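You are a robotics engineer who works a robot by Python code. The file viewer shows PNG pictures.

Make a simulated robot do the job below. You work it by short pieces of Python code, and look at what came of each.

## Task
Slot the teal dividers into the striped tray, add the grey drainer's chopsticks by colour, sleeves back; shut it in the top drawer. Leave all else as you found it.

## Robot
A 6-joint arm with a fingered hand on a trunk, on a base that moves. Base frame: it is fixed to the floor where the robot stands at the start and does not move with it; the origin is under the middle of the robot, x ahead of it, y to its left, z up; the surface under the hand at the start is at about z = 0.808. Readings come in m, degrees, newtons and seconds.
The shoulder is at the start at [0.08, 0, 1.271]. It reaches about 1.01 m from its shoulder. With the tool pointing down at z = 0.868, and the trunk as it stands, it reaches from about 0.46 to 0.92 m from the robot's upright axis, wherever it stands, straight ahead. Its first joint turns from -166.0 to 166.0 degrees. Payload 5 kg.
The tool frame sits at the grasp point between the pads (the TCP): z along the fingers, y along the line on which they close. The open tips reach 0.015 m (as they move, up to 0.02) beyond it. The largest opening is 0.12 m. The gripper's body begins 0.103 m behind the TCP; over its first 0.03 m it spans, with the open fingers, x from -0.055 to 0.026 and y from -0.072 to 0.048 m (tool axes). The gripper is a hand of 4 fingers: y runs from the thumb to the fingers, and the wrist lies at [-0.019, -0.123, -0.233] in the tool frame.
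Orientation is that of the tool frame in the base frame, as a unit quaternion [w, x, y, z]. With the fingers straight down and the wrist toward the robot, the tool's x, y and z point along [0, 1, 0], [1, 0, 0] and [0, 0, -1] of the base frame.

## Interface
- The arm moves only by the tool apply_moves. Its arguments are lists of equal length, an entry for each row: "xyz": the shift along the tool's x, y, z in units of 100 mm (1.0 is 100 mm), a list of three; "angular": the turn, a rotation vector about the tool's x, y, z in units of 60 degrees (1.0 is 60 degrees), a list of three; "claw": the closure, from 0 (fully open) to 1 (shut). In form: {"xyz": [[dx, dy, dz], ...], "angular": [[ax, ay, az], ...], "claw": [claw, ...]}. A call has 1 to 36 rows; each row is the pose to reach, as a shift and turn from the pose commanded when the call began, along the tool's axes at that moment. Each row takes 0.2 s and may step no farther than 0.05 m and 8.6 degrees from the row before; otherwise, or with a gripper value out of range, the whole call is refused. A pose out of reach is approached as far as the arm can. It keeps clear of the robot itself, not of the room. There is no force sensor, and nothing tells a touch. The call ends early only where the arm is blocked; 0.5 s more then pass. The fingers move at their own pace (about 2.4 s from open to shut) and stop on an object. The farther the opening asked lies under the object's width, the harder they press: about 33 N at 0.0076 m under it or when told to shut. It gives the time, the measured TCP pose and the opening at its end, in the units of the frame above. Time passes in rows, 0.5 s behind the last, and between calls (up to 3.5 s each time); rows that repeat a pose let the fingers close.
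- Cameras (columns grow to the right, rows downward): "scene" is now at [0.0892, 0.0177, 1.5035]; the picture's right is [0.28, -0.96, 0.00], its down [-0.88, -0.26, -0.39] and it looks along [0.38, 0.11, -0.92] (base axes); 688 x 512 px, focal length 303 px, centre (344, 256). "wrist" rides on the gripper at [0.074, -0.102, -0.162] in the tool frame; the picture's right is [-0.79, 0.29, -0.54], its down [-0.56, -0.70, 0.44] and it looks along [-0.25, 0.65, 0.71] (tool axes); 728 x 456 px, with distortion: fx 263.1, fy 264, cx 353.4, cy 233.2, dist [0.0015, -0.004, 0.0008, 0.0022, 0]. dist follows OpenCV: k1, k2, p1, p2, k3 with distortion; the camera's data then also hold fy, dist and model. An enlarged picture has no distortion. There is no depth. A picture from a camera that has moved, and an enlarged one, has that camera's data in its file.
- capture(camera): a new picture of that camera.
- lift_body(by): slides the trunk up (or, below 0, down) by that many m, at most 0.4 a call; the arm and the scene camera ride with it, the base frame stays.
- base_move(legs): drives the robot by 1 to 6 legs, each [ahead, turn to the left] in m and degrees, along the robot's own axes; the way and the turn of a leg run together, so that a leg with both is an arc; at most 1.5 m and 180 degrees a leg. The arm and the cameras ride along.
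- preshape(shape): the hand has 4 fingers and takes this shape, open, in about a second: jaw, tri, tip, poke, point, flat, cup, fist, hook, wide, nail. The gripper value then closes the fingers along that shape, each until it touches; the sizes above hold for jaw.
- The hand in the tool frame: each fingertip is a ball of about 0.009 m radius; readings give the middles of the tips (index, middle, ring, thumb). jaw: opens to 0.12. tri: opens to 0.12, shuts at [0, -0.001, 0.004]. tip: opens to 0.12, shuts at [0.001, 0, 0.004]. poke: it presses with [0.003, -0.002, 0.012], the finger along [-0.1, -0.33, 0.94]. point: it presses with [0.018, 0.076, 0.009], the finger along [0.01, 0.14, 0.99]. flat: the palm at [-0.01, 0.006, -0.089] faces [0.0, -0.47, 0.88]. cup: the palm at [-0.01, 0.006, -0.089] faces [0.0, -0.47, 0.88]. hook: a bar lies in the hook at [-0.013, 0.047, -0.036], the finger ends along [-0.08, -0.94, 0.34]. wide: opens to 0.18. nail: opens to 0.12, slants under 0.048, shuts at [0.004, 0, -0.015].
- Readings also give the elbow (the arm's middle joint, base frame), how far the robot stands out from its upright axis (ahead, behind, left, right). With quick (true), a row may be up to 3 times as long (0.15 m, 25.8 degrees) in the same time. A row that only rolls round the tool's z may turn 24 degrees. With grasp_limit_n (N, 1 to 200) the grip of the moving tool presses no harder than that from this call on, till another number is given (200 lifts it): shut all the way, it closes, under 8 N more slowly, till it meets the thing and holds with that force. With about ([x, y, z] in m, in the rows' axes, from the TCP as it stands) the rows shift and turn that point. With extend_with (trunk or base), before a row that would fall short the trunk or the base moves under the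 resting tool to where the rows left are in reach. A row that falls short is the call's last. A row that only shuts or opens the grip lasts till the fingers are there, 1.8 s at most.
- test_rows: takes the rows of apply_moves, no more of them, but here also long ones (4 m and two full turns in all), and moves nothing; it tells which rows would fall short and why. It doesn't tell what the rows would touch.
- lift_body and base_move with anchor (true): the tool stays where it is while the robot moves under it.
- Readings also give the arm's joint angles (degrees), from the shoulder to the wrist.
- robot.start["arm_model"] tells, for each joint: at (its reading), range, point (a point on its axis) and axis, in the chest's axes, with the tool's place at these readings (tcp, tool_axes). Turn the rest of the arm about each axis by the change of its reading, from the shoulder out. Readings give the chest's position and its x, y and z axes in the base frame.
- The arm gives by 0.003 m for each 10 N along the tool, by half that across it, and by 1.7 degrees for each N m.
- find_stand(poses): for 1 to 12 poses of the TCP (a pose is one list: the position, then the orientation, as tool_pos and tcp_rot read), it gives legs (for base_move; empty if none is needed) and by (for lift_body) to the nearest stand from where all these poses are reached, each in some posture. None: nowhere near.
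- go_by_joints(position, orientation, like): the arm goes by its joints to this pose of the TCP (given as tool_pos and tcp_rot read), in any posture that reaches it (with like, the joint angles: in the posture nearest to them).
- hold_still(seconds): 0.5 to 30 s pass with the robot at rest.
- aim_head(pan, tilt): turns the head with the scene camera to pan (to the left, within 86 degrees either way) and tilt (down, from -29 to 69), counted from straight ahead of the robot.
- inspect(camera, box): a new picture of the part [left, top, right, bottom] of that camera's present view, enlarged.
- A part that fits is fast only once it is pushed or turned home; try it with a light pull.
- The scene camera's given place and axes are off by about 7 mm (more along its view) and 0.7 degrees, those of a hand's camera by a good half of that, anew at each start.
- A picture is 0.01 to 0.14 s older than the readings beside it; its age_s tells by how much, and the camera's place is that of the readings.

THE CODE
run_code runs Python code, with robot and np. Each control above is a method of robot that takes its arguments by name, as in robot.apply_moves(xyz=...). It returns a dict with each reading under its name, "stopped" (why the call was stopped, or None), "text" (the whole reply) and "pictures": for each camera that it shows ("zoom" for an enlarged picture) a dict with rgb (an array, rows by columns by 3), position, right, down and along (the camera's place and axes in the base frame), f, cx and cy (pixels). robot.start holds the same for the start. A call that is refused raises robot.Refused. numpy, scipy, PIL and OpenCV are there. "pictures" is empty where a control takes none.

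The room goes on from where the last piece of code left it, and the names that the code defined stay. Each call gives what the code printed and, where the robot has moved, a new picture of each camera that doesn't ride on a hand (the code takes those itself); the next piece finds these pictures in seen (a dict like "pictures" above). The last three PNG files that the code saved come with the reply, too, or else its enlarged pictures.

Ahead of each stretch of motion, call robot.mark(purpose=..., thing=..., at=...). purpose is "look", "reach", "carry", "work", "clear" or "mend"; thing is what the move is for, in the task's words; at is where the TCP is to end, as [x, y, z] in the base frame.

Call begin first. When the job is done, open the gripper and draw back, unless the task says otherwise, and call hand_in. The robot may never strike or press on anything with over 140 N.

Request:
begin()

```text
The code runs in /workdir/runs/start0.
time: 0.0
tool_pos: [0.4782, 0.243, 0.8582]
tcp_rot: [0.0, 0.707, 0.707, 0.0]
gripper_width: 0.1196
shape: jaw
fingertips: [[0.0085, 0.0673, 0.0039], [-0.0148, 0.0694, 0.0051], [-0.0358, 0.0692, 0.0], [0.0002, -0.0692, 0.0019]]
joint angles: [-39.2, 7.5, 0.0, 128.8, -23.1, -104.8, 26.9]
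elbow: [0.1503, 0.0617, 0.8713]
trunk travel left (down, up): [-0.55, 0.29]
robot x, y, heading: [-0.0018, 0.0011, -0.2]
stands out: [0.569, 0.296, 0.338, 0.338]
chest position: [0.0011, -0.0006, 1.2705]
chest axes: [[1.0, 0.0, 0.0], [0.0, 1.0, -0.0001], [0.0, 0.0001, 1.0]]
head pan, tilt: [16.6, 66.8]
at 0 s; pictures: scene
```

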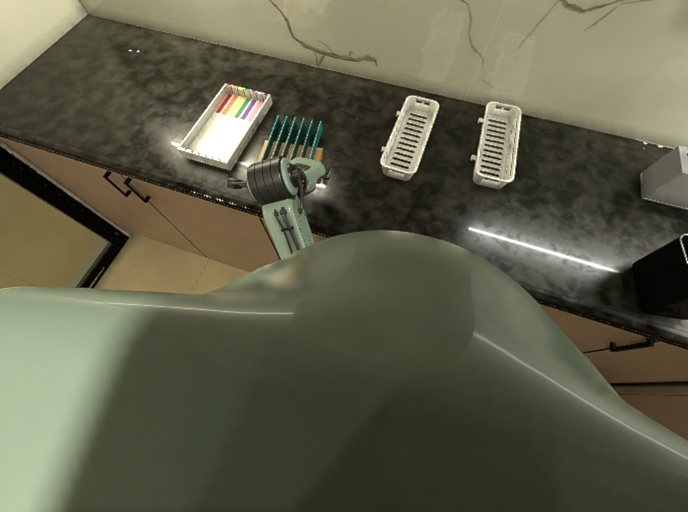

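```python
from PIL import Image
import json
print(robot.start.keys())
print(robot.start['arm_model'])
def save(p,name):
    Image.fromarray(p['rgb']).save(name)
r=robot.inspect(camera='scene',box=[160,70,340,200]); print(r['text']); save(r['pictures']['zoom'],'a.png')
r=robot.inspect(camera='scene',box=[360,80,540,200]); save(r['pictures']['zoom'],'b.png')
r=robot.capture(camera='wrist'); print(r['text']); save(r['pictures']['wrist'],'c.png')
print({k:v for k,v in r['pictures']['wrist'].items() if k!='rgb'})
```

```text
dict_keys(['stopped', 'text', 'time', 'tool_pos', 'tcp_rot', 'gripper_width', 'shape', 'fingertips', 'joint angles', 'elbow', 'trunk travel left (down, up)', 'robot x, y, heading', 'stands out', 'chest position', 'chest axes', 'head pan, tilt', 'pictures', 'arm_model'])
{'at': [-39.21, 7.52, 0.0, 128.77, -23.14, -104.78, 26.85], 'range': [[-164.0, 164.0], [-66.0, 124.0], [0.0, 0.0], [2.0, 147.0], [-164.0, 164.0], [-115.0, 115.0], [-172.0, 172.0]], 'point': [[0.0799, -0.0001, 0.1051], [0.0799, -0.0001, 0.0001], [0.0923, 0.01, -0.121], [0.151, 0.0579, -0.3985], [0.2309, 0.1231, -0.3466], [0.3546, 0.224, -0.1795], [0.3967, 0.224, -0.2354]], 'axis': [[0.0, 0.0001, -1.0], [0.6321, -0.7749, 0.0], [0.0, 0.0, 0.0], [0.6321, -0.7749, 0.0], [0.5354, 0.4367, 0.7229], [0.3611, -0.8921, 0.2715], [0.6017, 0.0004, -0.7988]], 'slides': [False, False, False, False, False, False, False], 'tcp': [0.4775, 0.2435, -0.4125], 'tool_axes': [[-0.0003, 1.0, 0.0003], [1.0, 0.0003, -0.0002], [-0.0002, 0.0003, -1.0]]}
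3.82 times; it has an f, cx and cy of its own
taken
{'position': array([0.3747, 0.3171, 1.0199]), 'right': array([ 0.2892, -0.7888,  0.5423]), 'down': array([-0.6997, -0.5608, -0.4426]), 'along': array([ 0.6532, -0.2515, -0.7142]), 'f': 263.1, 'cx': 353.4, 'cy': 233.2, 'fy': 264.0, 'dist': array([ 0.0015, -0.004 ,  0.0008,  0.0022,  0.    ]), 'model': 'radial', 'age_s': 0.017}
at 0 s; pictures: a.png, b.png, c.png
```

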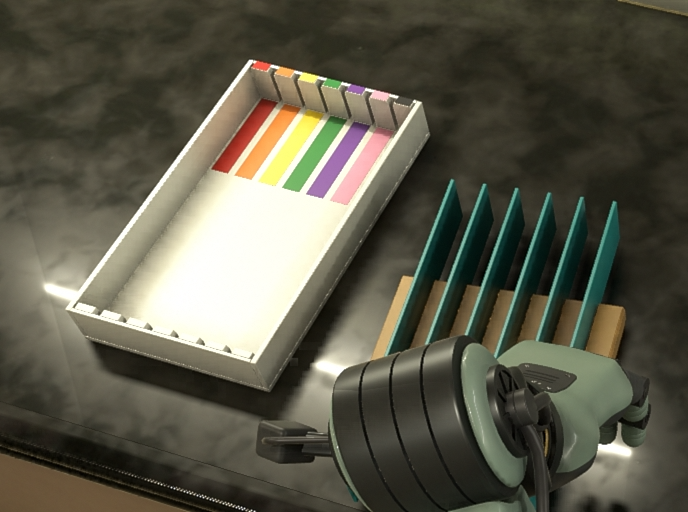

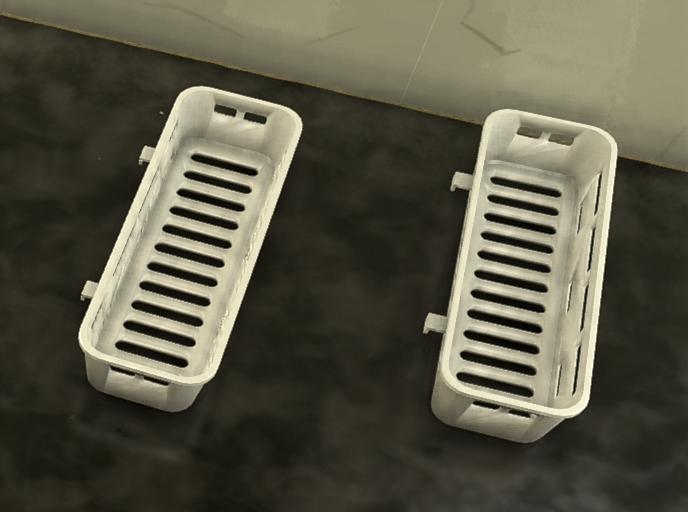

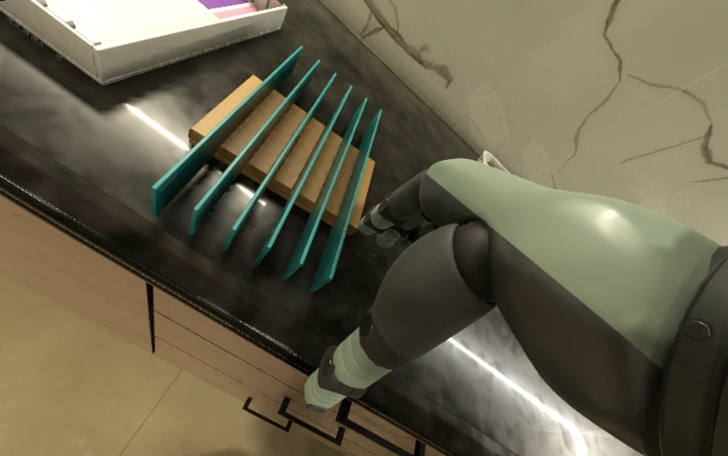

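```python
S0=robot.start['pictures']['scene']
print({k:v for k,v in S0.items() if k!='rgb'})
robot.mark(purpose='look',thing="grey drainer's chopsticks",at=[0.478,0.243,0.858])
r=robot.aim_head(pan=-40,tilt=50); print(r['text'])
```

```text
{'position': array([0.0892, 0.0177, 1.5035]), 'right': array([ 2.849e-01, -9.585e-01,  1.000e-04]), 'down': array([-0.8808, -0.2619, -0.3946]), 'along': array([ 0.3782,  0.1124, -0.9189]), 'f': 302.9, 'cx': 344.0, 'cy': 256.0, 'age_s': 0.04}
time: 1.7
tool_pos: [0.4782, 0.243, 0.8583]
tcp_rot: [0.0, 0.707, 0.707, 0.0]
gripper_width: 0.1196
shape: jaw
fingertips: [[0.0085, 0.0673, 0.0039], [-0.0148, 0.0694, 0.0051], [-0.0358, 0.0692, 0.0], [0.0002, -0.0692, 0.0019]]
joint angles: [-39.2, 7.5, 0.0, 128.8, -23.1, -104.8, 26.9]
elbow: [0.1503, 0.0617, 0.8713]
trunk travel left (down, up): [-0.55, 0.29]
robot x, y, heading: [-0.0018, 0.0011, -0.2]
stands out: [0.569, 0.296, 0.338, 0.338]
chest position: [0.001, -0.0006, 1.2705]
chest axes: [[1.0, 0.0, 0.0], [0.0, 1.0, -0.0001], [0.0, 0.0001, 1.0]]
head pan, tilt: [-40.0, 50.0]
at 2 s; pictures: scene
```

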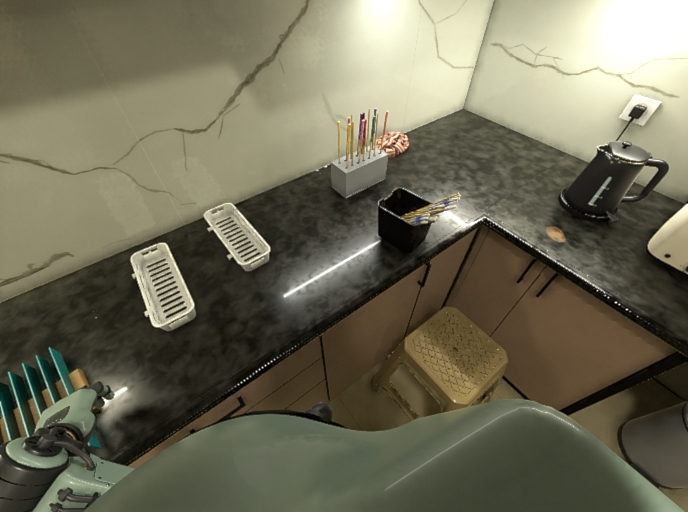

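```python
S1=seen['scene']
print({k:v for k,v in S1.items() if k!='rgb'})
r=robot.inspect(camera='scene',box=[310,100,430,200]); Z1=r['pictures']['zoom']; save(Z1,'a.png')
r=robot.inspect(camera='scene',box=[365,170,485,260]); save(r['pictures']['zoom'],'b.png')
r=robot.inspect(camera='scene',box=[150,270,510,480]); save(r['pictures']['zoom'],'c.png')
```

```text
{'position': array([ 0.0931, -0.0527,  1.5247]), 'right': array([-6.423e-01, -7.665e-01,  1.000e-04]), 'down': array([-0.587 ,  0.4919, -0.643 ]), 'along': array([ 0.4928, -0.413 , -0.7658]), 'f': 302.9, 'cx': 344.0, 'cy': 256.0, 'age_s': 0.029}
at 2 s; pictures: a.png, b.png, c.png
```

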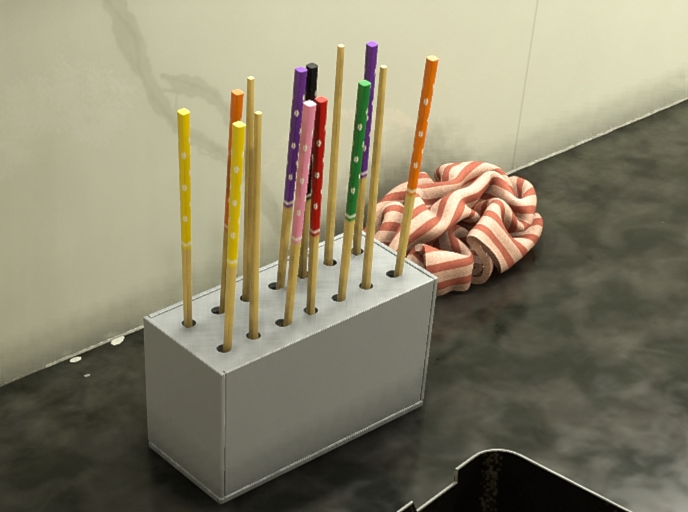

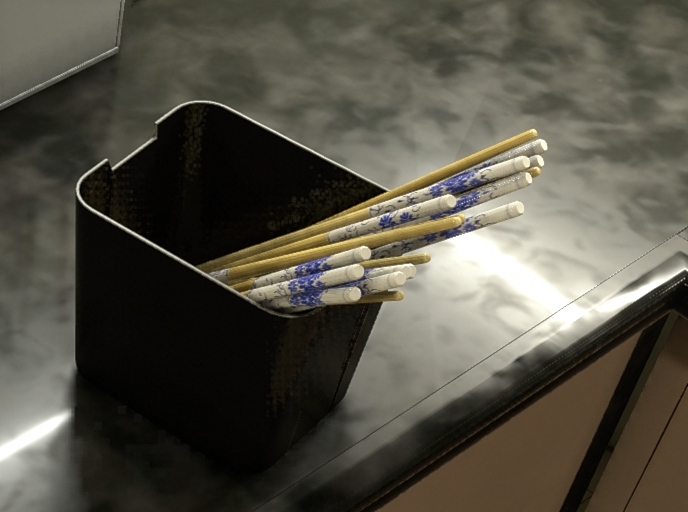

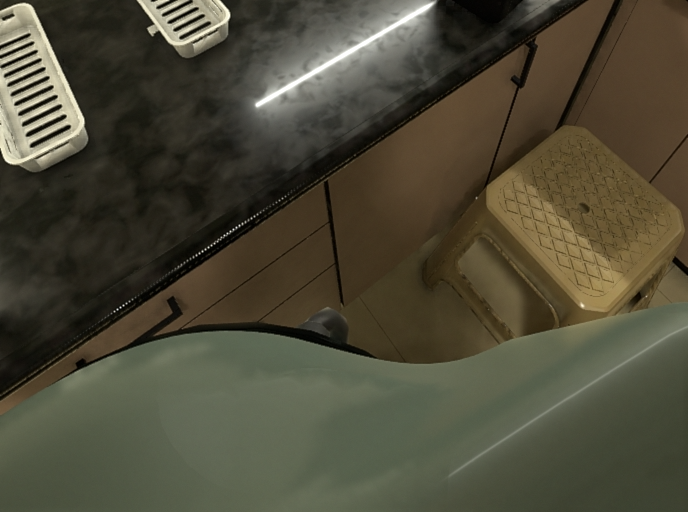

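```python
import cv2
from scipy.spatial.transform import Rotation as Rot
np.set_printoptions(precision=4,suppress=True,linewidth=160)
def ray(p,u,v):
    if 'dist' in p and p.get('dist') is not None and np.any(p['dist']):
        K=np.array([[p['f'],0,p['cx']],[0,p.get('fy',p['f']),p['cy']],[0,0,1]])
        x,y=cv2.undistortPoints(np.array([[[u,v]]],float),K,np.array(p['dist']))[0,0]
    else:
        x=(u-p['cx'])/p['f']; y=(v-p['cy'])/p.get('fy',p['f'])
    d=np.array(p['along'])+x*np.array(p['right'])+y*np.array(p['down'])
    return np.array(p['position']),d/np.linalg.norm(d)
def hit(p,u,v,z=None,x=None,y=None):
    o,d=ray(p,u,v)
    if z is not None: t=(z-o[2])/d[2]
    elif x is not None: t=(x-o[0])/d[0]
    else: t=(y-o[1])/d[1]
    return o+t*d
def proj(p,P):
    P=np.atleast_2d(np.array(P,float))-np.array(p['position'])
    c=np.stack([P@p['right'],P@p['down'],P@p['along']],1)
    x=c[:,0]/c[:,2]; y=c[:,1]/c[:,2]
    if 'dist' in p and p.get('dist') is not None:
        k1,k2,p1,p2,k3=p['dist']; r2=x*x+y*y; g=1+k1*r2+k2*r2**2+k3*r2**3
        x,y=x*g+2*p1*x*y+p2*(r2+2*x*x), y*g+p1*(r2+2*y*y)+2*p2*x*y
    return np.stack([p['cx']+p['f']*x,p['cy']+p.get('fy',p['f'])*y],1)
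def tri(obs):
    A=np.zeros((3,3));b=np.zeros(3);rs=[]
    for p,u,v in obs:
        o,d=ray(p,u,v);M=np.eye(3)-np.outer(d,d);A+=M;b+=M@o;rs.append((o,M))
    X=np.linalg.solve(A,b)
    return X,[float(np.linalg.norm(M@(X-o))) for o,M in rs]
print('drainer base',[hit(Z1,*q,z=0.808) for q in [(149,447),(222,501),(423,404)]])
for q in [(145,318),(225,373),(437,279)]: print(hit(Z1,*q,z=0.90))
print('counter edge',[hit(S1,*q,z=0.808) for q in [(140,460),(320,332),(484,219),(680,345)]])
print('wall',[hit(S1,*q,z=0.808) for q in [(0,303),(466,110)]])
print('black cup',[hit(S1,*q,z=0.808) for q in [(378,234),(410,253),(426,238)]])
print('stool',[hit(S1,*q,z=0.42) for q in [(405,345),(450,308),(508,355),(465,405)]])
print('stool foot',[hit(S1,*q,z=0.0) for q in [(375,387)]])
def z2s(u,v,box=(160,70,340,200)):
    k=688/180
    return 250+(u-344)/k,135+(v-256)/k
print('tray top',[hit(S0,*z2s(*q),z=0.85) for q in [(250,60),(423,100),(257,366),(66,307)]])
print('tray bot',[hit(S0,*z2s(*q),z=0.808) for q in [(429,134),(270,391),(86,339)]])
print('baskets',[hit(S0,*q,z=0.808) for q in [(383,175),(410,182),(473,185),(502,190)]])
```

```text
drainer base [array([ 0.8464, -0.6238,  0.808 ]), array([ 0.7636, -0.625 ,  0.808 ]), array([ 0.753 , -0.8181,  0.808 ])]
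[ 0.8673 -0.6404  0.9   ]
[ 0.7802 -0.6411  0.9   ]
[ 0.7696 -0.8356  0.9   ]
counter edge [array([0.41  , 0.2071, 0.808 ]), array([ 0.3995, -0.2296,  0.808 ]), array([ 0.3722, -0.9156,  0.808 ]), array([-0.2013, -0.8926,  0.808 ])]
wall [array([1.0296, 0.3893, 0.808 ]), array([ 0.906 , -1.5603,  0.808 ])]
black cup [array([ 0.5549, -0.5857,  0.808 ]), array([ 0.4316, -0.6047,  0.808 ]), array([ 0.4416, -0.6927,  0.808 ])]
stool [array([ 0.3141, -0.542 ,  0.42  ]), array([ 0.304 , -0.8052,  0.42  ]), array([ 0.0401, -0.808 ,  0.42  ]), array([ 0.0395, -0.5399,  0.42  ])]
stool foot [array([ 0.3461, -0.4598,  0.    ])]
tray top [array([0.8115, 0.6167, 0.85  ]), array([0.8088, 0.4647, 0.85  ]), array([0.5281, 0.4772, 0.85  ]), array([0.5377, 0.6329, 0.85  ])]
tray bot [array([0.8192, 0.4735, 0.808 ]), array([0.5378, 0.4874, 0.808 ]), array([0.5428, 0.6425, 0.808 ])]
baskets [array([0.6454, 0.0682, 0.808 ]), array([ 0.6435, -0.0098,  0.808 ]), array([ 0.6834, -0.1796,  0.808 ]), array([ 0.6894, -0.2583,  0.808 ])]
at 2 s; pictures: none, as the robot has not moved
```

```python
def quat(R):
    q=Rot.from_matrix(R).as_quat(); return [float(q[3]),float(q[0]),float(q[1]),float(q[2])]
def mat(q): return Rot.from_quat([q[1],q[2],q[3],q[0]]).as_matrix()
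def frame(z,y):
    z=np.array(z,float);z/=np.linalg.norm(z);y=np.array(y,float);y-=z*(y@z);y/=np.linalg.norm(y)
    return np.stack([np.cross(y,z),y,z],1)
for P in [(0.8,-0.66,1.04),(0.84,-0.82,1.04)]:
  for nm,R in [('down',frame([0,0,-1],[1,-1,0])),('hor',frame([1,-0.6,0],[-0.6,-1,0])),('hor2',frame([1,-1,0],[1,1,0])),('45',frame([0,-1,-1],[1,0,0]))]:
    try:
        r=robot.find_stand(poses=[list(P)+quat(R)]); print(P,nm,r['text'])
    except Exception as e: print(e)
print('caster',[hit(S1,321,412,z=z) for z in (0.05,0.1,0.15)])
r=robot.inspect(camera='scene',box=[270,370,420,450]); save(r['pictures']['zoom'],'a.png')
r=robot.inspect(camera='scene',box=[360,290,540,430]); save(r['pictures']['zoom'],'b.png'); Zs=r['pictures']['zoom']
```

```text
(0.8, -0.66, 1.04) down legs: None
by: None
(0.8, -0.66, 1.04) hor legs: [[0.0, -45.0], [0.1061, 0.0], [0.0, 45.0]]
by: -0.2
(0.8, -0.66, 1.04) hor2 legs: [[0.0, -45.0], [0.1061, 0.0], [0.0, 30.0]]
by: -0.2
(0.8, -0.66, 1.04) 45 legs: [[0.0, -45.0], [0.1061, 0.0], [0.0, 45.0]]
by: 0.0
(0.84, -0.82, 1.04) down legs: None
by: None
(0.84, -0.82, 1.04) hor legs: None
by: None
(0.84, -0.82, 1.04) hor2 legs: None
by: None
(0.84, -0.82, 1.04) 45 legs: None
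by: None
caster [array([ 0.4147, -0.1891,  0.05  ]), array([ 0.4038, -0.1845,  0.1   ]), array([ 0.3929, -0.1798,  0.15  ])]
at 2 s; pictures: scene, a.png, b.png
```

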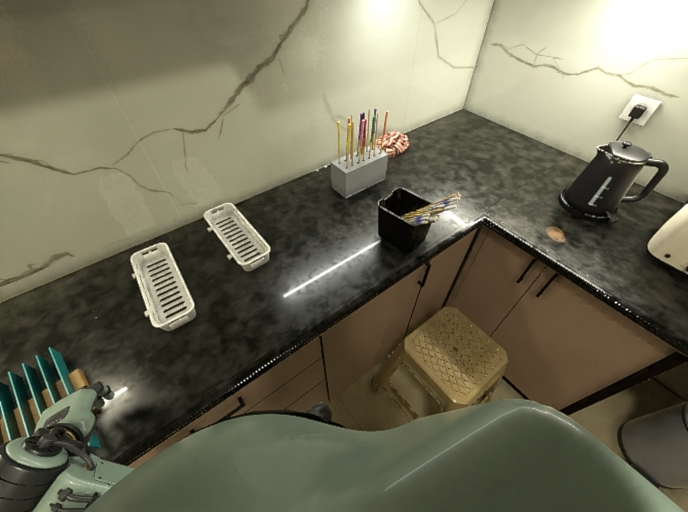

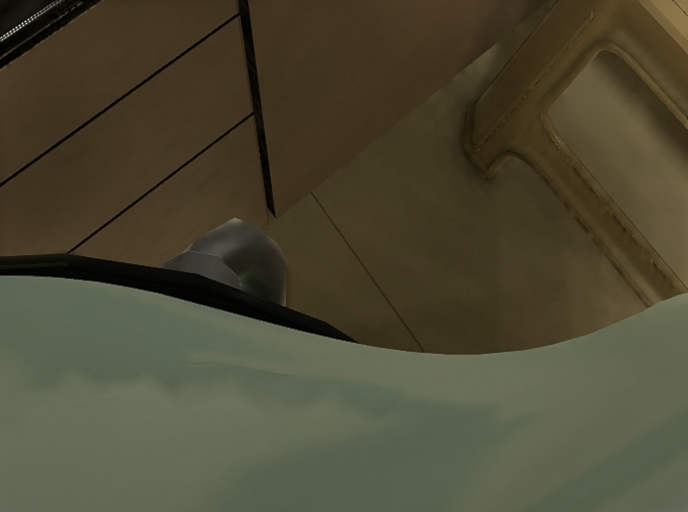

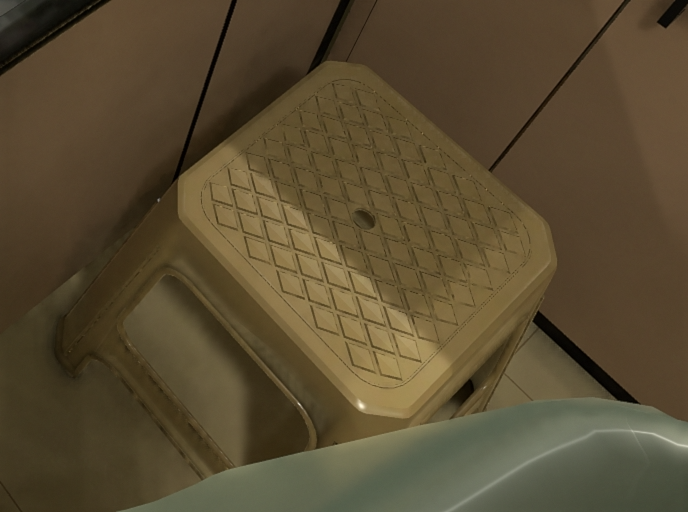

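```python
AM=robot.start['arm_model']
JI=[0,1,3,4,5,6]
_q0=np.array(AM['at']);_pt=np.array(AM['point']);_ax=np.array(AM['axis']);_rg=np.array(AM['range'])
_R0=np.array(AM['tool_axes']).T;_t0=np.array(AM['tcp'])
def fk(q,full=False):
    R=np.eye(3);t=np.zeros(3);pts=[];axs=[]
    for i in JI:
        a=_ax[i]/np.linalg.norm(_ax[i]);p=_pt[i]
        pts.append(R@p+t);axs.append(R@a)
        Ri=Rot.from_rotvec(a*np.radians(q[i]-_q0[i])).as_matrix()
        t=R@(p-Ri@p)+t;R=R@Ri
    if full: return R@_t0+t,R@_R0,np.array(pts),np.array(axs)
    return R@_t0+t,R@_R0
def Rz(d): return Rot.from_euler('z',d,degrees=True).as_matrix()
def Rx(d): return Rot.from_euler('x',d,degrees=True).as_matrix()
def Ry(d): return Rot.from_euler('y',d,degrees=True).as_matrix()
def ik(P,R,stand,q,it=100):
    # stand=(x,y,heading,chest z)
    C=Rz(stand[2]);Pc=C.T@(np.array(P)-np.array([stand[0],stand[1],stand[3]]));Rc=C.T@R
    q=np.array(q,float)
    for k in range(it):
        p,r,pts,axs=fk(q,True)
        e=np.r_[Pc-p,0.3*Rot.from_matrix(Rc@r.T).as_rotvec()]
        if np.linalg.norm(e)<2e-5: break
        J=np.array([np.r_[np.cross(a,p-o),0.3*a] for a,o in zip(axs,pts)]).T
        d=np.degrees(J.T@np.linalg.solve(J@J.T+1e-4*np.eye(6),e))
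        d*=min(1,15/np.abs(d).max())
        q[JI]+=d;q=np.clip(q,_rg[:,0],_rg[:,1])
    return q,float(np.linalg.norm(e))
def ik_all(P,R,stand):
    out=[];rng=np.random.default_rng(0)
    for k in range(25):
        q=rng.uniform(_rg[:,0],_rg[:,1])*0.8;q[0]*=0.3;q[1]=30;q[3]=70
        q,e=ik(P,R,stand,q)
        if e<1e-3 and not any(np.abs(q-o).max()<3 for o in out): out.append(q)
    return out
def stand_of(legs,x=0,y=0,h=0):
    for a,t in legs:
        if abs(t)<1e-6: x+=a*np.cos(np.radians(h));y+=a*np.sin(np.radians(h))
        else:
            r=a/np.radians(t);x+=r*(np.sin(np.radians(h+t))-np.sin(np.radians(h)));y-=r*(np.cos(np.radians(h+t))-np.cos(np.radians(h)))
        h+=t
    return round(x,3),round(y,3),round(h,1)
print(fk([0,0,0,0,0,0,0],True))
for P in [(0.84,-0.76,1.04),(0.84,-0.82,1.04),(0.84,-0.84,1.04),(0.84,-0.87,1.04),(0.84,-0.90,1.04),(0.88,-0.82,1.04),(0.92,-0.82,1.04)]:
    R=Rz(15)@frame([0,-1,0],[1,0,0])
    r=robot.find_stand(poses=[list(P)+quat(R)]); print(P,r['legs'],r['by'],r['legs'] and stand_of(r['legs']))
```

```text
(array([ 0.038 ,  0.0193, -1.007 ]), array([[ 0.0002,  0.7986, -0.6018],
       [ 1.    , -0.0002,  0.0001],
       [-0.    , -0.6018, -0.7986]]), array([[ 0.0799, -0.0001,  0.1051],
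       [ 0.0799, -0.0001,  0.0001],
       [ 0.1187, -0.0001, -0.4071],
       [ 0.08  , -0.0001, -0.5159],
       [ 0.08  , -0.0001, -0.747 ],
       [ 0.08  , -0.0001, -0.8169]]), array([[ 0.    ,  0.0001, -1.    ],
       [-0.0001, -1.    , -0.    ],
       [-0.0001, -1.    , -0.    ],
       [ 0.    , -0.    , -1.    ],
       [-0.0001, -1.    , -0.    ],
       [ 0.    , -0.    , -1.    ]]))
(0.84, -0.76, 1.04) [[0.0, -45.0], [0.1061, 0.0], [0.0, 45.0]] -0.2 (np.float64(0.075), np.float64(-0.075), 0.0)
(0.84, -0.82, 1.04) None None None
(0.84, -0.84, 1.04) None None None
(0.84, -0.87, 1.04) None None None
(0.84, -0.9, 1.04) None None None
(0.88, -0.82, 1.04) None None None
(0.92, -0.82, 1.04) None None None
at 2 s; pictures: scene
```

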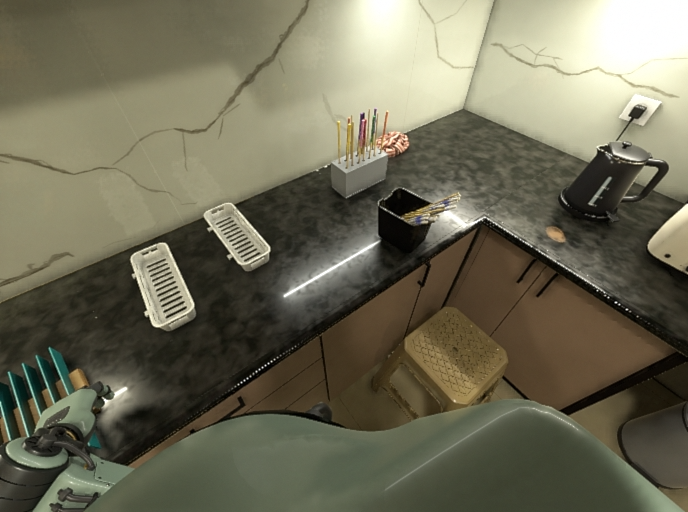

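```python
holes=[(189,324),(218,310),(247,297),(275,286),(303,275),(331,263),(357,251),(224,349),(254,336),(283,323),(311,311),(339,298),(367,286),(394,274)]
for h in holes: print(hit(Z1,*h,z=0.915))
for h,t in [((189,324),(183,111)),((224,349),(238,123)),((394,274),(432,58)),((357,251),(372,43)),((367,286),(384,66))]:
    H=hit(Z1,*h,z=0.915); o,d=ray(Z1,*t); s=((H-o)[:2]@d[:2])/(d[:2]@d[:2]); print('top',o+s*d)
r=robot.inspect(camera='scene',box=[325,100,400,180]); Z1b=r['pictures']['zoom']; save(Z1b,'a.png'); print(r['text'])
r=robot.inspect(camera='wrist',box=[130,30,410,300]); W0a=r['pictures']['zoom']; save(W0a,'b.png'); print(r['text'])
r=robot.inspect(camera='wrist',box=[0,0,300,130]); W0b=r['pictures']['zoom']; save(W0b,'c.png')
W0=robot.capture(camera='wrist')['pictures']['wrist']
```

```text
[ 0.8235 -0.6451  0.915 ]
[ 0.8238 -0.6715  0.915 ]
[ 0.8231 -0.6977  0.915 ]
[ 0.8209 -0.7221  0.915 ]
[ 0.8187 -0.7469  0.915 ]
[ 0.8174 -0.773   0.915 ]
[ 0.8171 -0.7986  0.915 ]
[ 0.7852 -0.6443  0.915 ]
[ 0.7837 -0.67    0.915 ]
[ 0.7827 -0.6957  0.915 ]
[ 0.7811 -0.7204  0.915 ]
[ 0.7805 -0.7465  0.915 ]
[ 0.7789 -0.7722  0.915 ]
[ 0.7777 -0.7978  0.915 ]
top [ 0.8248 -0.6434  1.0648]
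top [ 0.7804 -0.6499  1.0721]
top [ 0.77   -0.8048  1.0692]
top [ 0.8177 -0.7979  1.0644]
top [ 0.7798 -0.7714  1.0705]
6.40 times; it has an f, cx and cy of its own
1.67 times; it has an f, cx and cy of its own
at 2 s; pictures: a.png, b.png, c.png
```

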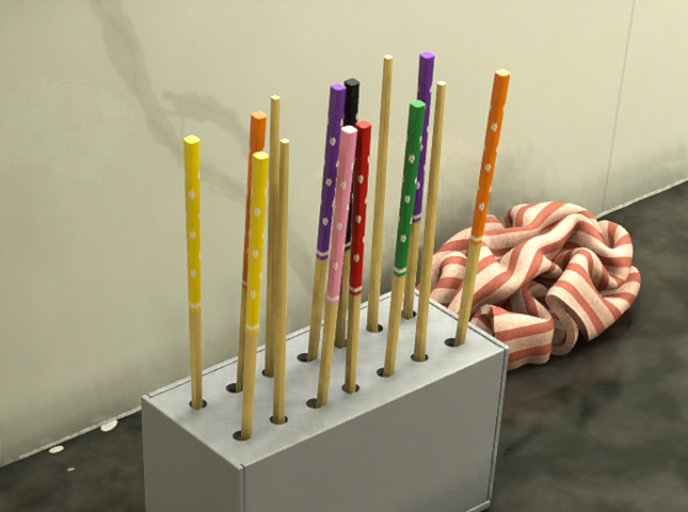

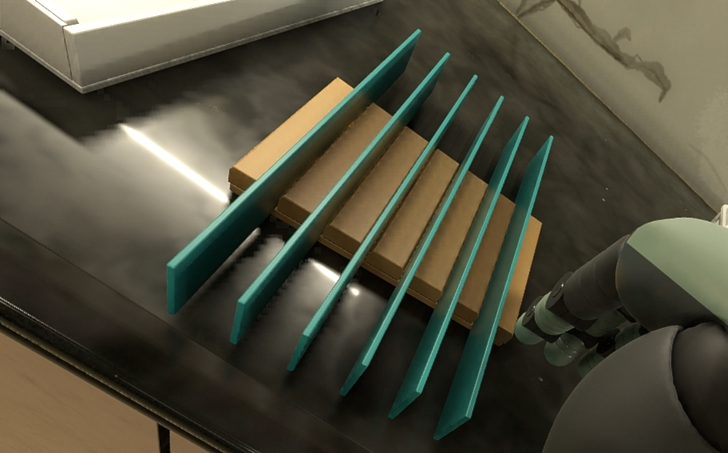

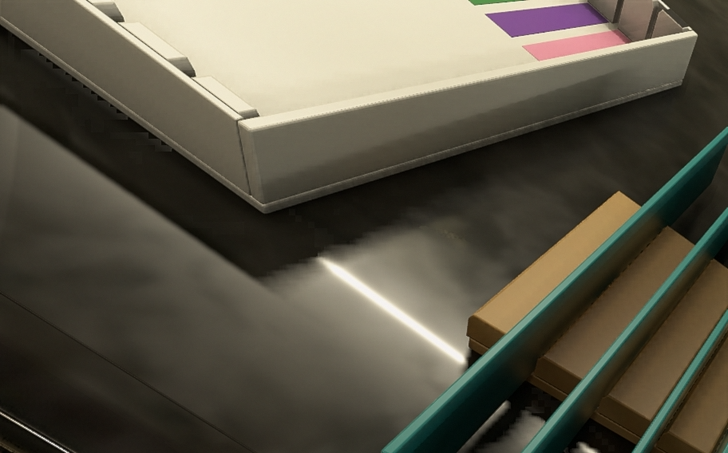

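```python
far_s=[(452,180),(485,184),(517,188),(549,193),(582,197),(615,202)]
far_w=[(419,31),(447,54),(475,77),(501,97),(527,118),(551,137)]
near_w=[(172,266),(243,301),(308,334),(366,364),(420,391),(469,418)]
for s,w in zip(far_s,far_w): print(tri([(S0,*z2s(*s)),(W0a,*w)]))
print('tray corners')
for s,w in [((257,366),(245,124)),((270,391),(266,212)),((423,100),(696,33)),((429,134),(683,84))]: print(tri([(S0,*z2s(*s)),(W0b,*w)]))
for z in (0.85,0.855,0.86):
    print(z); 
    for a,b in zip(far_w,near_w): print(hit(W0a,*a,z=z),hit(W0a,*b,z=z))
print('rack',[hit(W0a,*q,z=0.83) for q in [(230,169),(338,78),(540,222),(514,332)]])
print('handles',[hit(W0,*q,x=0.39) for q in [(338,420),(281,412),(341,443),(245,408),(290,430)]])
print('drawer gap',[hit(W0,*q,x=0.425) for q in [(150,284),(154,351),(156,313),(156,338)]])
print('edge',[hit(W0,*q,z=0.808) for q in [(0,178),(300,363)]])
```

```text
(array([0.7358, 0.4142, 0.8502]), [0.0030643093998172647, 0.003064309399817295])
(array([0.742 , 0.3901, 0.8479]), [0.0034791027852491994, 0.0034791027852491712])
(array([0.7456, 0.3647, 0.8473]), [0.002976367633991576, 0.0029763676339915994])
(array([0.7479, 0.3395, 0.8477]), [0.0033933494129140115, 0.0033933494129140458])
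(array([0.7512, 0.3135, 0.8476]), [0.003015277111572275, 0.0030152771115720925])
(array([0.7542, 0.2879, 0.8474]), [0.0033244345475294556, 0.003324434547529558])
tray corners
(array([0.5112, 0.462 , 0.8731]), [0.0017691290024598194, 0.0017691290024597355])
(array([0.5132, 0.4632, 0.8448]), [0.0011543020860218178, 0.0011543020860219084])
(array([0.8211, 0.4766, 0.8402]), [0.004407684706499333, 0.00440768470649916])
(array([0.8136, 0.4728, 0.8144]), [0.002949864967187497, 0.0029498649671874334])
0.85
[0.7397 0.4178 0.85  ] [0.4644 0.3891 0.85  ]
[0.7418 0.3929 0.85  ] [0.4676 0.3635 0.85  ]
[0.744  0.3668 0.85  ] [0.4704 0.3374 0.85  ]
[0.7481 0.3421 0.85  ] [0.473  0.3117 0.85  ]
[0.7509 0.3157 0.85  ] [0.476  0.2858 0.85  ]
[0.7542 0.2904 0.85  ] [0.4778 0.2597 0.85  ]
0.855
[0.7289 0.4149 0.855 ] [0.4618 0.387  0.855 ]
[0.731  0.3907 0.855 ] [0.4648 0.3622 0.855 ]
[0.7332 0.3653 0.855 ] [0.4676 0.3368 0.855 ]
[0.7371 0.3414 0.855 ] [0.4701 0.3119 0.855 ]
[0.7398 0.3158 0.855 ] [0.473  0.2867 0.855 ]
[0.743  0.2911 0.855 ] [0.4748 0.2614 0.855 ]
0.86
[0.7182 0.4119 0.86  ] [0.4591 0.3848 0.86  ]
[0.7202 0.3884 0.86  ] [0.4621 0.3608 0.86  ]
[0.7223 0.3639 0.86  ] [0.4648 0.3362 0.86  ]
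[0.7261 0.3407 0.86  ] [0.4672 0.312  0.86  ]
[0.7288 0.3158 0.86  ] [0.47   0.2876 0.86  ]
[0.7319 0.2919 0.86  ] [0.4718 0.2631 0.86  ]
rack [array([0.5358, 0.4173, 0.83  ]), array([0.6537, 0.4291, 0.83  ]), array([0.6733, 0.262 , 0.83  ]), array([0.5592, 0.2477, 0.83  ])]
handles [array([0.39  , 0.2521, 0.9053]), array([0.39  , 0.2535, 0.8408]), array([0.39  , 0.1967, 0.8203]), array([0.39  , 0.2522, 0.7504]), array([0.39  , 0.1983, 0.7279])]
drawer gap [array([0.425 , 0.3606, 0.8107]), array([0.425 , 0.3587, 0.4626]), array([0.425 , 0.3563, 0.7364]), array([0.425 , 0.3558, 0.6024])]
edge [array([0.4378, 0.465 , 0.808 ]), array([0.4256, 0.2426, 0.808 ])]
at 2 s; pictures: none, as the robot has not moved
```

```python
Rh=frame([np.cos(np.radians(-28)),np.sin(np.radians(-28)),0],[np.sin(np.radians(28)),np.cos(np.radians(28)),0])
for ang in (0,30,45,60,-30,-45):
  for d in (1.10,1.13,1.16,1.19,1.22,1.26):
    P=[d*np.cos(np.radians(ang)),d*np.sin(np.radians(ang)),1.27]
    r=robot.find_stand(poses=[P+quat(Rz(ang)@Rh)]); print(ang,d,r['by'],r['legs'] and [float(v) for v in stand_of(r['legs'])])
RD=frame([0,0,-1],[0,1,0])
r=robot.find_stand(poses=[[0.675,0.61,0.85]+quat(RD),[0.675,0.61,0.92]+quat(RD),[0.61,0.28,0.85]+quat(RD)]);print(r['text'])
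```

```text
0 1.1 0.0 [0.075, 0.0, 0.0]
0 1.13 0.0 [0.075, 0.0, 0.0]
0 1.16 None None
0 1.19 None None
0 1.22 None None
0 1.26 None None
30 1.1 0.0 [0.075, 0.225, 0.0]
30 1.13 0.0 [0.075, 0.375, 0.0]
30 1.16 0.0 [0.075, 0.375, 0.0]
30 1.19 0.0 [0.15, 0.675, 0.0]
30 1.22 0.0 [0.15, 0.675, 0.0]
30 1.26 0.0 [0.15, 0.675, 0.0]
45 1.1 0.0 [0.075, 0.225, 0.0]
45 1.13 0.0 [0.075, 0.225, 0.0]
45 1.16 0.0 [0.075, 0.3, 0.0]
45 1.19 0.0 [0.075, 0.375, 0.0]
45 1.22 0.0 [0.075, 0.375, 0.0]
45 1.26 0.0 [0.075, 0.45, 0.0]
60 1.1 0.0 [0.075, 0.225, 0.0]
60 1.13 0.0 [0.075, 0.225, 0.0]
60 1.16 0.0 [0.075, 0.3, 0.0]
60 1.19 0.0 [0.075, 0.3, 0.0]
60 1.22 0.0 [0.075, 0.375, 0.0]
60 1.26 0.0 [0.075, 0.375, 0.0]
-30 1.1 0.0 [0.075, -0.075, 0.0]
-30 1.13 0.0 [0.075, -0.075, 0.0]
-30 1.16 None None
-30 1.19 None None
-30 1.22 None None
-30 1.26 None None
-45 1.1 0.0 [0.075, -0.075, -15.0]
-45 1.13 0.0 [0.075, -0.075, -15.0]
-45 1.16 None None
-45 1.19 None None
-45 1.22 None None
-45 1.26 None None
legs: [[0.0, 71.6], [0.2372, 0.0], [0.0, -71.6]]
by: 0.1
at 2 s; pictures: scene
```

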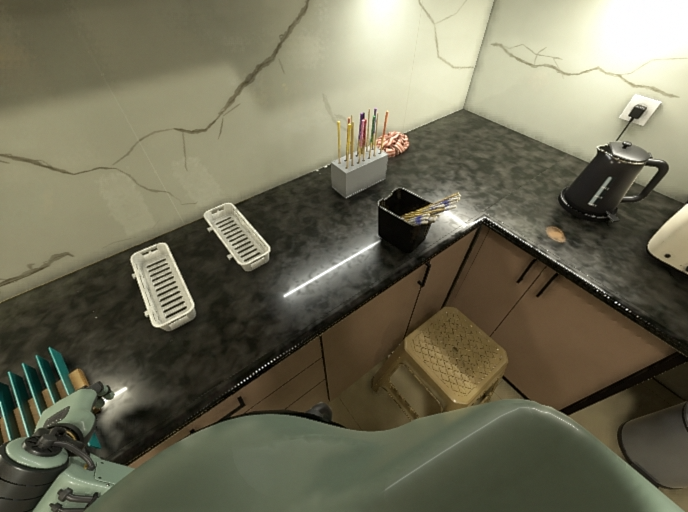

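```python
from scipy.interpolate import PchipInterpolator
from scipy.spatial.transform import Slerp
ST={}
def upd(r,reset=False):
    ST['r']=r;ST['p']=np.array(r['tool_pos']);ST['R']=mat(r['tcp_rot']);ST['q']=np.array(r['joint angles'])
    c=r['chest position'];a=r['chest axes'][0]
    ST['stand']=(c[0],c[1],float(np.degrees(np.arctan2(a[1],a[0]))),c[2])
    if reset or 'cp' not in ST: ST['cp']=ST['p'].copy();ST['cR']=ST['R'].copy()
upd(robot.start,True);ST['claw']=0.0
def claw_of(w): return float(np.clip(1-w/0.12,0,1))
def ang(Ra,Rb): return float(np.degrees(Rot.from_matrix(Ra.T@Rb).magnitude()))
def plan(wps,start=None,acc=0.45):
    # wps: list of (pos,R or None,claw or None,speed 0..1 on the way to it)
    p0,R0,c0=start or (ST['cp'],ST['cR'],ST['claw'])
    P=[np.array(p0,float)];Rs=[R0];C=[c0];V=[1];S=[0]
    for w in wps:
        p=np.array(w[0],float) if w[0] is not None else P[-1]
        R=w[1] if len(w)>1 and w[1] is not None else Rs[-1]
        c=w[2] if len(w)>2 and w[2] is not None else C[-1]
        S.append(S[-1]+max(np.linalg.norm(p-P[-1])/0.047,ang(Rs[-1],R)/8.2,1e-3))
        P.append(p);Rs.append(R);C.append(c);V.append(w[3] if len(w)>3 else 1)
    S=np.array(S);s=np.unique(np.r_[np.linspace(0,S[-1],800),S])
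    pp=PchipInterpolator(S,np.array(P))(s) if len(S)>2 else np.array([np.interp(s,S,np.array(P)[:,k]) for k in range(3)]).T
    A=np.r_[0,np.cumsum([ang(a,b)+1e-6 for a,b in zip(Rs[:-1],Rs[1:])])]
    aa=np.clip(PchipInterpolator(S,A)(s),0,A[-1]);sl=Slerp(A,Rot.from_matrix(np.array(Rs)))
    ds=np.maximum(np.maximum(np.linalg.norm(np.diff(pp,axis=0),axis=1)/0.047,np.abs(np.diff(aa))/8.2),1e-7)
    v=np.array(V,float)[np.clip(np.searchsorted(S,s,side='left'),1,len(S)-1)];v[0]=min(v[0],0.1);v[-1]=min(v[-1],0.05)
    for i in range(1,len(s)): v[i]=min(v[i],np.sqrt(v[i-1]**2+2*acc*ds[i-1]))
    for i in range(len(s)-2,-1,-1): v[i]=min(v[i],np.sqrt(v[i+1]**2+2*acc*ds[i]))
    t=np.r_[0,np.cumsum(ds/((v[1:]+v[:-1])/2))];n=max(1,int(np.ceil(t[-1]-1e-6)))
    tt=np.linspace(0,t[-1],n+1)[1:];ss=np.interp(tt,t,s)
    return [(np.array([np.interp(x,s,pp[:,k]) for k in range(3)]),sl(float(np.clip(np.interp(x,s,aa),0,A[-1]))).as_matrix(),float(np.interp(x,S,C))) for x in ss]
def torows(rows):
    p0,R0=ST['cp'],ST['cR']
    return dict(xyz=[(R0.T@(p-p0)/0.1).tolist() for p,R,c in rows],angular=[(Rot.from_matrix(R0.T@R).as_rotvec()/np.radians(60)).tolist() for p,R,c in rows],claw=[float(np.clip(c,0,1)) for p,R,c in rows])
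def check(rows,stand=None,q=None,verbose=True):
    stand=stand or ST['stand'];q=ST['q'] if q is None else q;Q=[q];E=[]
    for p,R,c in rows:
        q,e=ik(p,R,stand,q);Q.append(q);E.append(e)
    Q=np.array(Q)
    if verbose: print('rows',len(rows),'maxerr %.4f'%max(E),'maxstep',np.abs(np.diff(Q,axis=0)).max(0).round(0),'min',Q.min(0).round(0),'max',Q.max(0).round(0),'end',Q[-1].round(0))
    return Q,max(E)
def brief(r):
    print('t',r['time'],'pos',r['tool_pos'],'err mm',((ST['p']-ST['cp'])*1000).round(1),'rot err',np.degrees(Rot.from_matrix(ST['R']@ST['cR'].T).as_rotvec()).round(2),'w',r['gripper_width'],'q',r['joint angles'],'stopped',r['stopped'])
def run(rows,**kw):
    r=None
    for i in range(0,len(rows),36):
        part=rows[i:i+36]
        r=robot.apply_moves(**torows(part),**kw)
        ST['cp'],ST['cR'],ST['claw']=part[-1][0].copy(),part[-1][1].copy(),part[-1][2]
        upd(r);brief(r)
        if r['stopped']:
            print(r['text']);upd(r,True);raise RuntimeError('stopped')
    return r
def go(wps,**kw):
    rows=plan(wps);Q,e=check(rows,verbose=False)
    if e>0.002: check(rows);raise RuntimeError('unreachable')
    return run(rows,**kw)
def cap(cam='wrist'): return robot.capture(camera=cam)['pictures'][cam]
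def zoom(cam,box): return robot.inspect(camera=cam,box=[int(round(b)) for b in box])['pictures']['zoom']
RDv=Rz(6)@RD
rows=plan([([0.485,0.25,0.905],None,0.15),([0.60,0.395,0.93],RDv,claw_of(0.02))])
check(rows);print(robot.test_rows(**torows(rows))['text'])
robot.mark(purpose='reach',thing='teal divider',at=[0.60,0.395,0.93])
robot.aim_head(pan=35,tilt=55)
r=run(rows);print(r['text'])
W1=cap();save(W1,'a.png')
```

```text
rows 15 maxerr 0.0000 maxstep [2. 5. 0. 6. 6. 5. 7.] min [ -39.    8.    0.   79.  -24. -112.  -54.] max [ -27.   44.    0.  130.   36. -103.   27.] end [ -27.   44.    0.   79.   36. -106.  -54.]
every row is in reach
fingertips at the last pose, as now bent (base frame): [[0.584, 0.462, 0.926], [0.606, 0.466, 0.925], [0.628, 0.468, 0.93], [0.607, 0.327, 0.928]]
t 7.1 pos [0.5991, 0.3966, 0.9309] err mm [-0.9  1.6  0.9] rot err [-0.11 -0.12 -0.04] w 0.0204 q [-26.6, 44.3, 0.0, 79.4, 35.7, -105.6, -53.8] stopped None
time: 7.1
tool_pos: [0.5991, 0.3966, 0.9309]
tcp_rot: [0.001, -0.052, 0.999, -0.001]
gripper_width: 0.0204
shape: jaw
fingertips: [[0.0075, 0.0187, 0.0049], [-0.0141, 0.0195, 0.0038], [-0.0346, 0.0199, 0.0008], [0.0005, -0.0196, 0.0023]]
joint angles: [-26.6, 44.3, 0.0, 79.4, 35.7, -105.6, -53.8]
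elbow: [0.3604, 0.139, 1.0057]
joints allow a turn about the tool's z of: [130.0, -30.0]
trunk travel left (down, up): [-0.55, 0.29]
robot x, y, heading: [-0.0018, 0.0011, -0.2]
stands out: [0.688, 0.296, 0.464, 0.338]
chest position: [0.0009, -0.0006, 1.2705]
chest axes: [[1.0, 0.0, 0.0001], [0.0, 1.0, -0.0001], [-0.0001, 0.0001, 1.0]]
head pan, tilt: [35.0, 54.9]
at 7 s; pictures: scene, a.png
```

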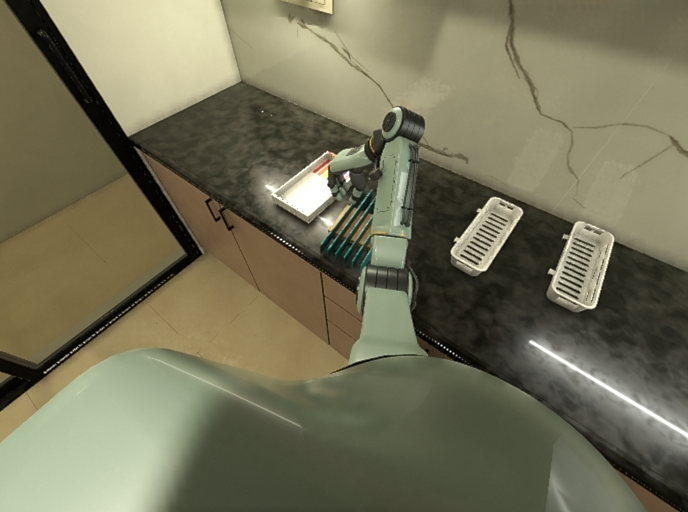

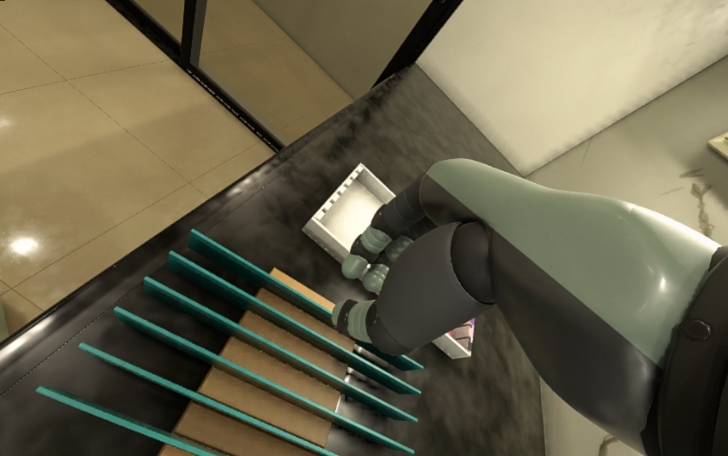

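```python
S2=seen['scene']
W1a=zoom('wrist',[290,150,411,260]);save(W1a,'a.png')
W1b=zoom('wrist',[20,215,240,410]);save(W1b,'b.png')
W1c=zoom('wrist',[320,240,490,456]);save(W1c,'c.png')
for ang_ in (0,20,35,-30,-45):
  for d in (1.10,1.13,1.15,1.17,1.19):
    P=[d*np.cos(np.radians(ang_)),d*np.sin(np.radians(ang_)),1.27]
    r=robot.find_stand(poses=[P+quat(Rz(ang_)@Rh)]); print(ang_,d,r['by'],r['legs'] and [float(v) for v in stand_of(r['legs'])])
```

```text
0 1.1 0.0 [0.075, 0.0, 0.0]
0 1.13 0.0 [0.075, 0.0, 0.0]
0 1.15 None None
0 1.17 None None
0 1.19 None None
20 1.1 0.0 [0.075, 0.225, 0.0]
20 1.13 0.0 [0.075, 0.225, 0.0]
20 1.15 0.0 [0.075, 0.225, 0.0]
20 1.17 0.0 [0.075, 0.225, 0.0]
20 1.19 None None
35 1.1 0.0 [0.075, 0.225, 0.0]
35 1.13 0.0 [0.075, 0.3, 0.0]
35 1.15 0.0 [0.075, 0.3, 0.0]
35 1.17 0.0 [0.075, 0.375, 0.0]
35 1.19 0.0 [0.075, 0.45, 0.0]
-30 1.1 0.0 [0.075, -0.075, 0.0]
-30 1.13 0.0 [0.075, -0.075, 0.0]
-30 1.15 0.0 [0.075, -0.075, -15.0]
-30 1.17 None None
-30 1.19 None None
-45 1.1 0.0 [0.075, -0.075, -15.0]
-45 1.13 0.0 [0.075, -0.075, -15.0]
-45 1.15 0.0 [0.075, -0.075, -15.0]
-45 1.17 None None
-45 1.19 None None
at 7 s; pictures: scene, a.png, b.png, c.png
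```

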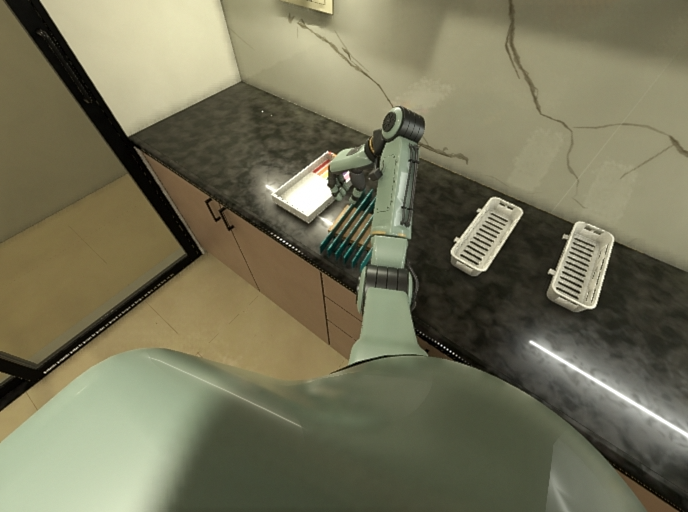

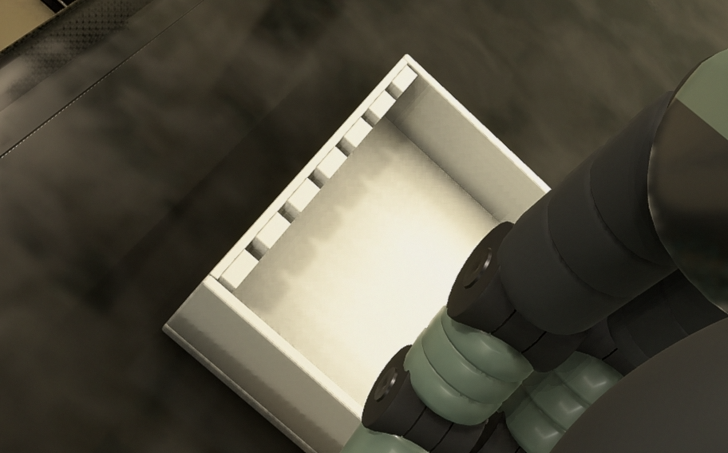

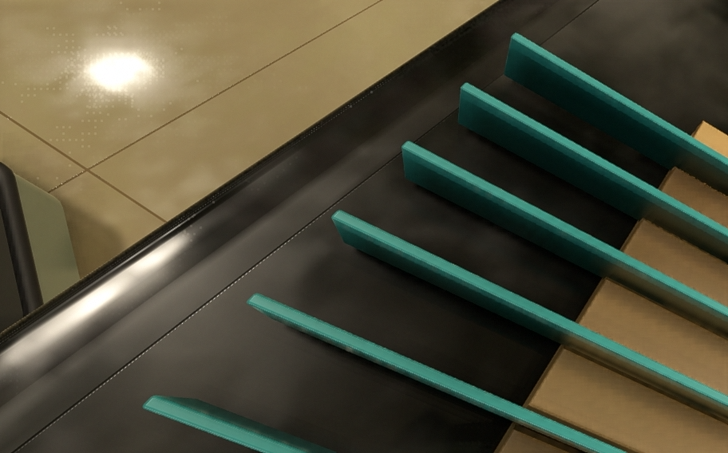

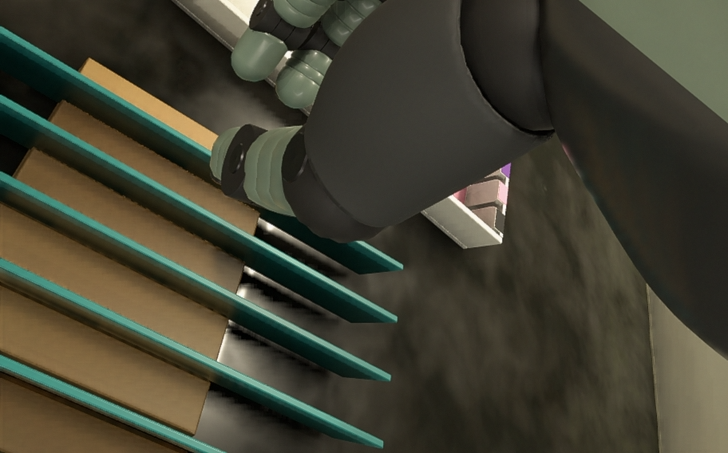

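```python
from PIL import ImageDraw
def tag(p):
    p['tp']=ST['p'].copy();p['tR']=ST['R'].copy();p['tips']=np.array(ST['r']['fingertips']);return p
for p in (W1,W1a,W1b,W1c): tag(p)
for p in (W0,W0a,W0b):
    p['tp']=np.array(robot.start['tool_pos']);p['tR']=mat(robot.start['tcp_rot']);p['tips']=np.array(robot.start['fingertips'])
for p in (W0,W0a,W1,W1a):
    print(p['tR'].T@(p['position']-p['tp']),p['tR'].T@p['along'],p['tR'].T@p['right'],p['f'],p['cx'],p['cy'],p['rgb'].shape)
def draw(p,name,pts=(),circles=(),lines=(),scale=1,crop=None):
    im=Image.fromarray(p['rgb']);ox=oy=0
    if crop: im=im.crop(crop);ox,oy=crop[:2]
    if scale!=1: im=im.resize((int(im.width*scale),int(im.height*scale)),Image.BICUBIC)
    d=ImageDraw.Draw(im);T=lambda u:((u[0]-ox+0.5)*scale-0.5,(u[1]-oy+0.5)*scale-0.5)
    for P in pts:
        u,v=T(proj(p,P)[0]);d.line([u-5,v,u+5,v],fill=(255,0,0));d.line([u,v-5,u,v+5],fill=(255,0,0))
    for P,r in circles:
        ax=np.array(P)-p['position'];ax/=np.linalg.norm(ax);e1=np.cross(ax,[0.3,0.2,1]);e1/=np.linalg.norm(e1);e2=np.cross(ax,e1)
        uv=proj(p,[np.array(P)+r*(np.cos(a)*e1+np.sin(a)*e2) for a in np.linspace(0,2*np.pi,40)]);d.line([T(u) for u in uv],fill=(255,0,255))
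    for a,b in lines:
        uv=proj(p,np.linspace(a,b,12));d.line([T(u) for u in uv],fill=(255,0,0))
    if name: im.save(name)
    return im
W1t=tag(zoom('wrist',[315,250,436,330]))
draw(W1t,'a.png',circles=[(ST['p']+ST['R']@t,0.009) for t in W1t['tips']],scale=1.5)
draw(W0a,'b.png',circles=[(W0a['tp']+W0a['tR']@t,0.009) for t in W0a['tips']],scale=4,crop=(480,270,660,400))
draw(W0,'c.png',circles=[(W0['tp']+W0['tR']@t,0.009) for t in W0['tips']],scale=6,crop=(280,350,380,430))
near1=[(515,36),(465,85),(407,144),(337,213),(254,296),(153,398)]
for a,b in zip(near_w,near1): print(tri([(W0a,*a),(W1b,*b)]))
for a,b in zip(far_w,[(402,266),(396,318),(390,377),(382,443)]): print(tri([(W0a,*a),(W1c,*b)]))
print(tri([(W0b,245,124),(W1a,205,280)]),tri([(W0b,266,212),(W1a,164,328)]),tri([(W0b,696,33),(W1c,501,243)]),tri([(W0b,683,84),(W1c,465,248)]))
```

```text
[ 0.0741 -0.1035 -0.1617] [-0.2516  0.6532  0.7142] [-0.7888  0.2892 -0.5423] 263.1 353.4 233.2 (456, 728, 3)
[ 0.0741 -0.1035 -0.1617] [-0.2516  0.6532  0.7142] [-0.7888  0.2892 -0.5423] 439.2 505.8 341.9 (453, 728, 3)
[ 0.0725 -0.1017 -0.1602] [-0.2495  0.6539  0.7143] [-0.7905  0.2886 -0.5402] 263.1 353.4 233.2 (456, 728, 3)
[ 0.0725 -0.1017 -0.1602] [-0.2495  0.6539  0.7143] [-0.7905  0.2886 -0.5402] 1086.2 376.4 342.9 (453, 728, 3)
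(array([0.4686, 0.3943, 0.843 ]), [0.0020397437642583126, 0.0020397437642585507])
(array([0.4712, 0.3675, 0.8444]), [0.0023498177474324546, 0.0023498177474323358])
(array([0.474 , 0.3408, 0.8448]), [0.002749809555537115, 0.002749809555537361])
(array([0.4764, 0.3144, 0.8453]), [0.0029178678779338833, 0.002917867877933826])
(array([0.479 , 0.2882, 0.8461]), [0.003201260372349285, 0.003201260372349325])
(array([0.4813, 0.2619, 0.8455]), [0.0037070680195233144, 0.003707068019523214])
(array([0.7514, 0.4235, 0.8458]), [0.0027491070855114852, 0.0027491070855114115])
(array([0.7551, 0.3979, 0.8449]), [0.0025312135654656427, 0.002531213565465722])
(array([0.7587, 0.3715, 0.8444]), [0.0028963366538844884, 0.0028963366538845388])
(array([0.7608, 0.3454, 0.845 ]), [0.0025040231703751716, 0.0025040231703752323])
(array([0.546 , 0.5032, 0.8344]), [0.0011869440498364554, 0.0011869440498365855]) (array([0.5464, 0.5023, 0.8023]), [0.0020866679532354814, 0.0020866679532352303]) (array([0.8386, 0.4888, 0.836 ]), [0.0019149535970937326, 0.0019149535970934015]) (array([0.838 , 0.4871, 0.806 ]), [0.003190666063287505, 0.0031906660632874907])
at 7 s; pictures: a.png, b.png, c.png
```

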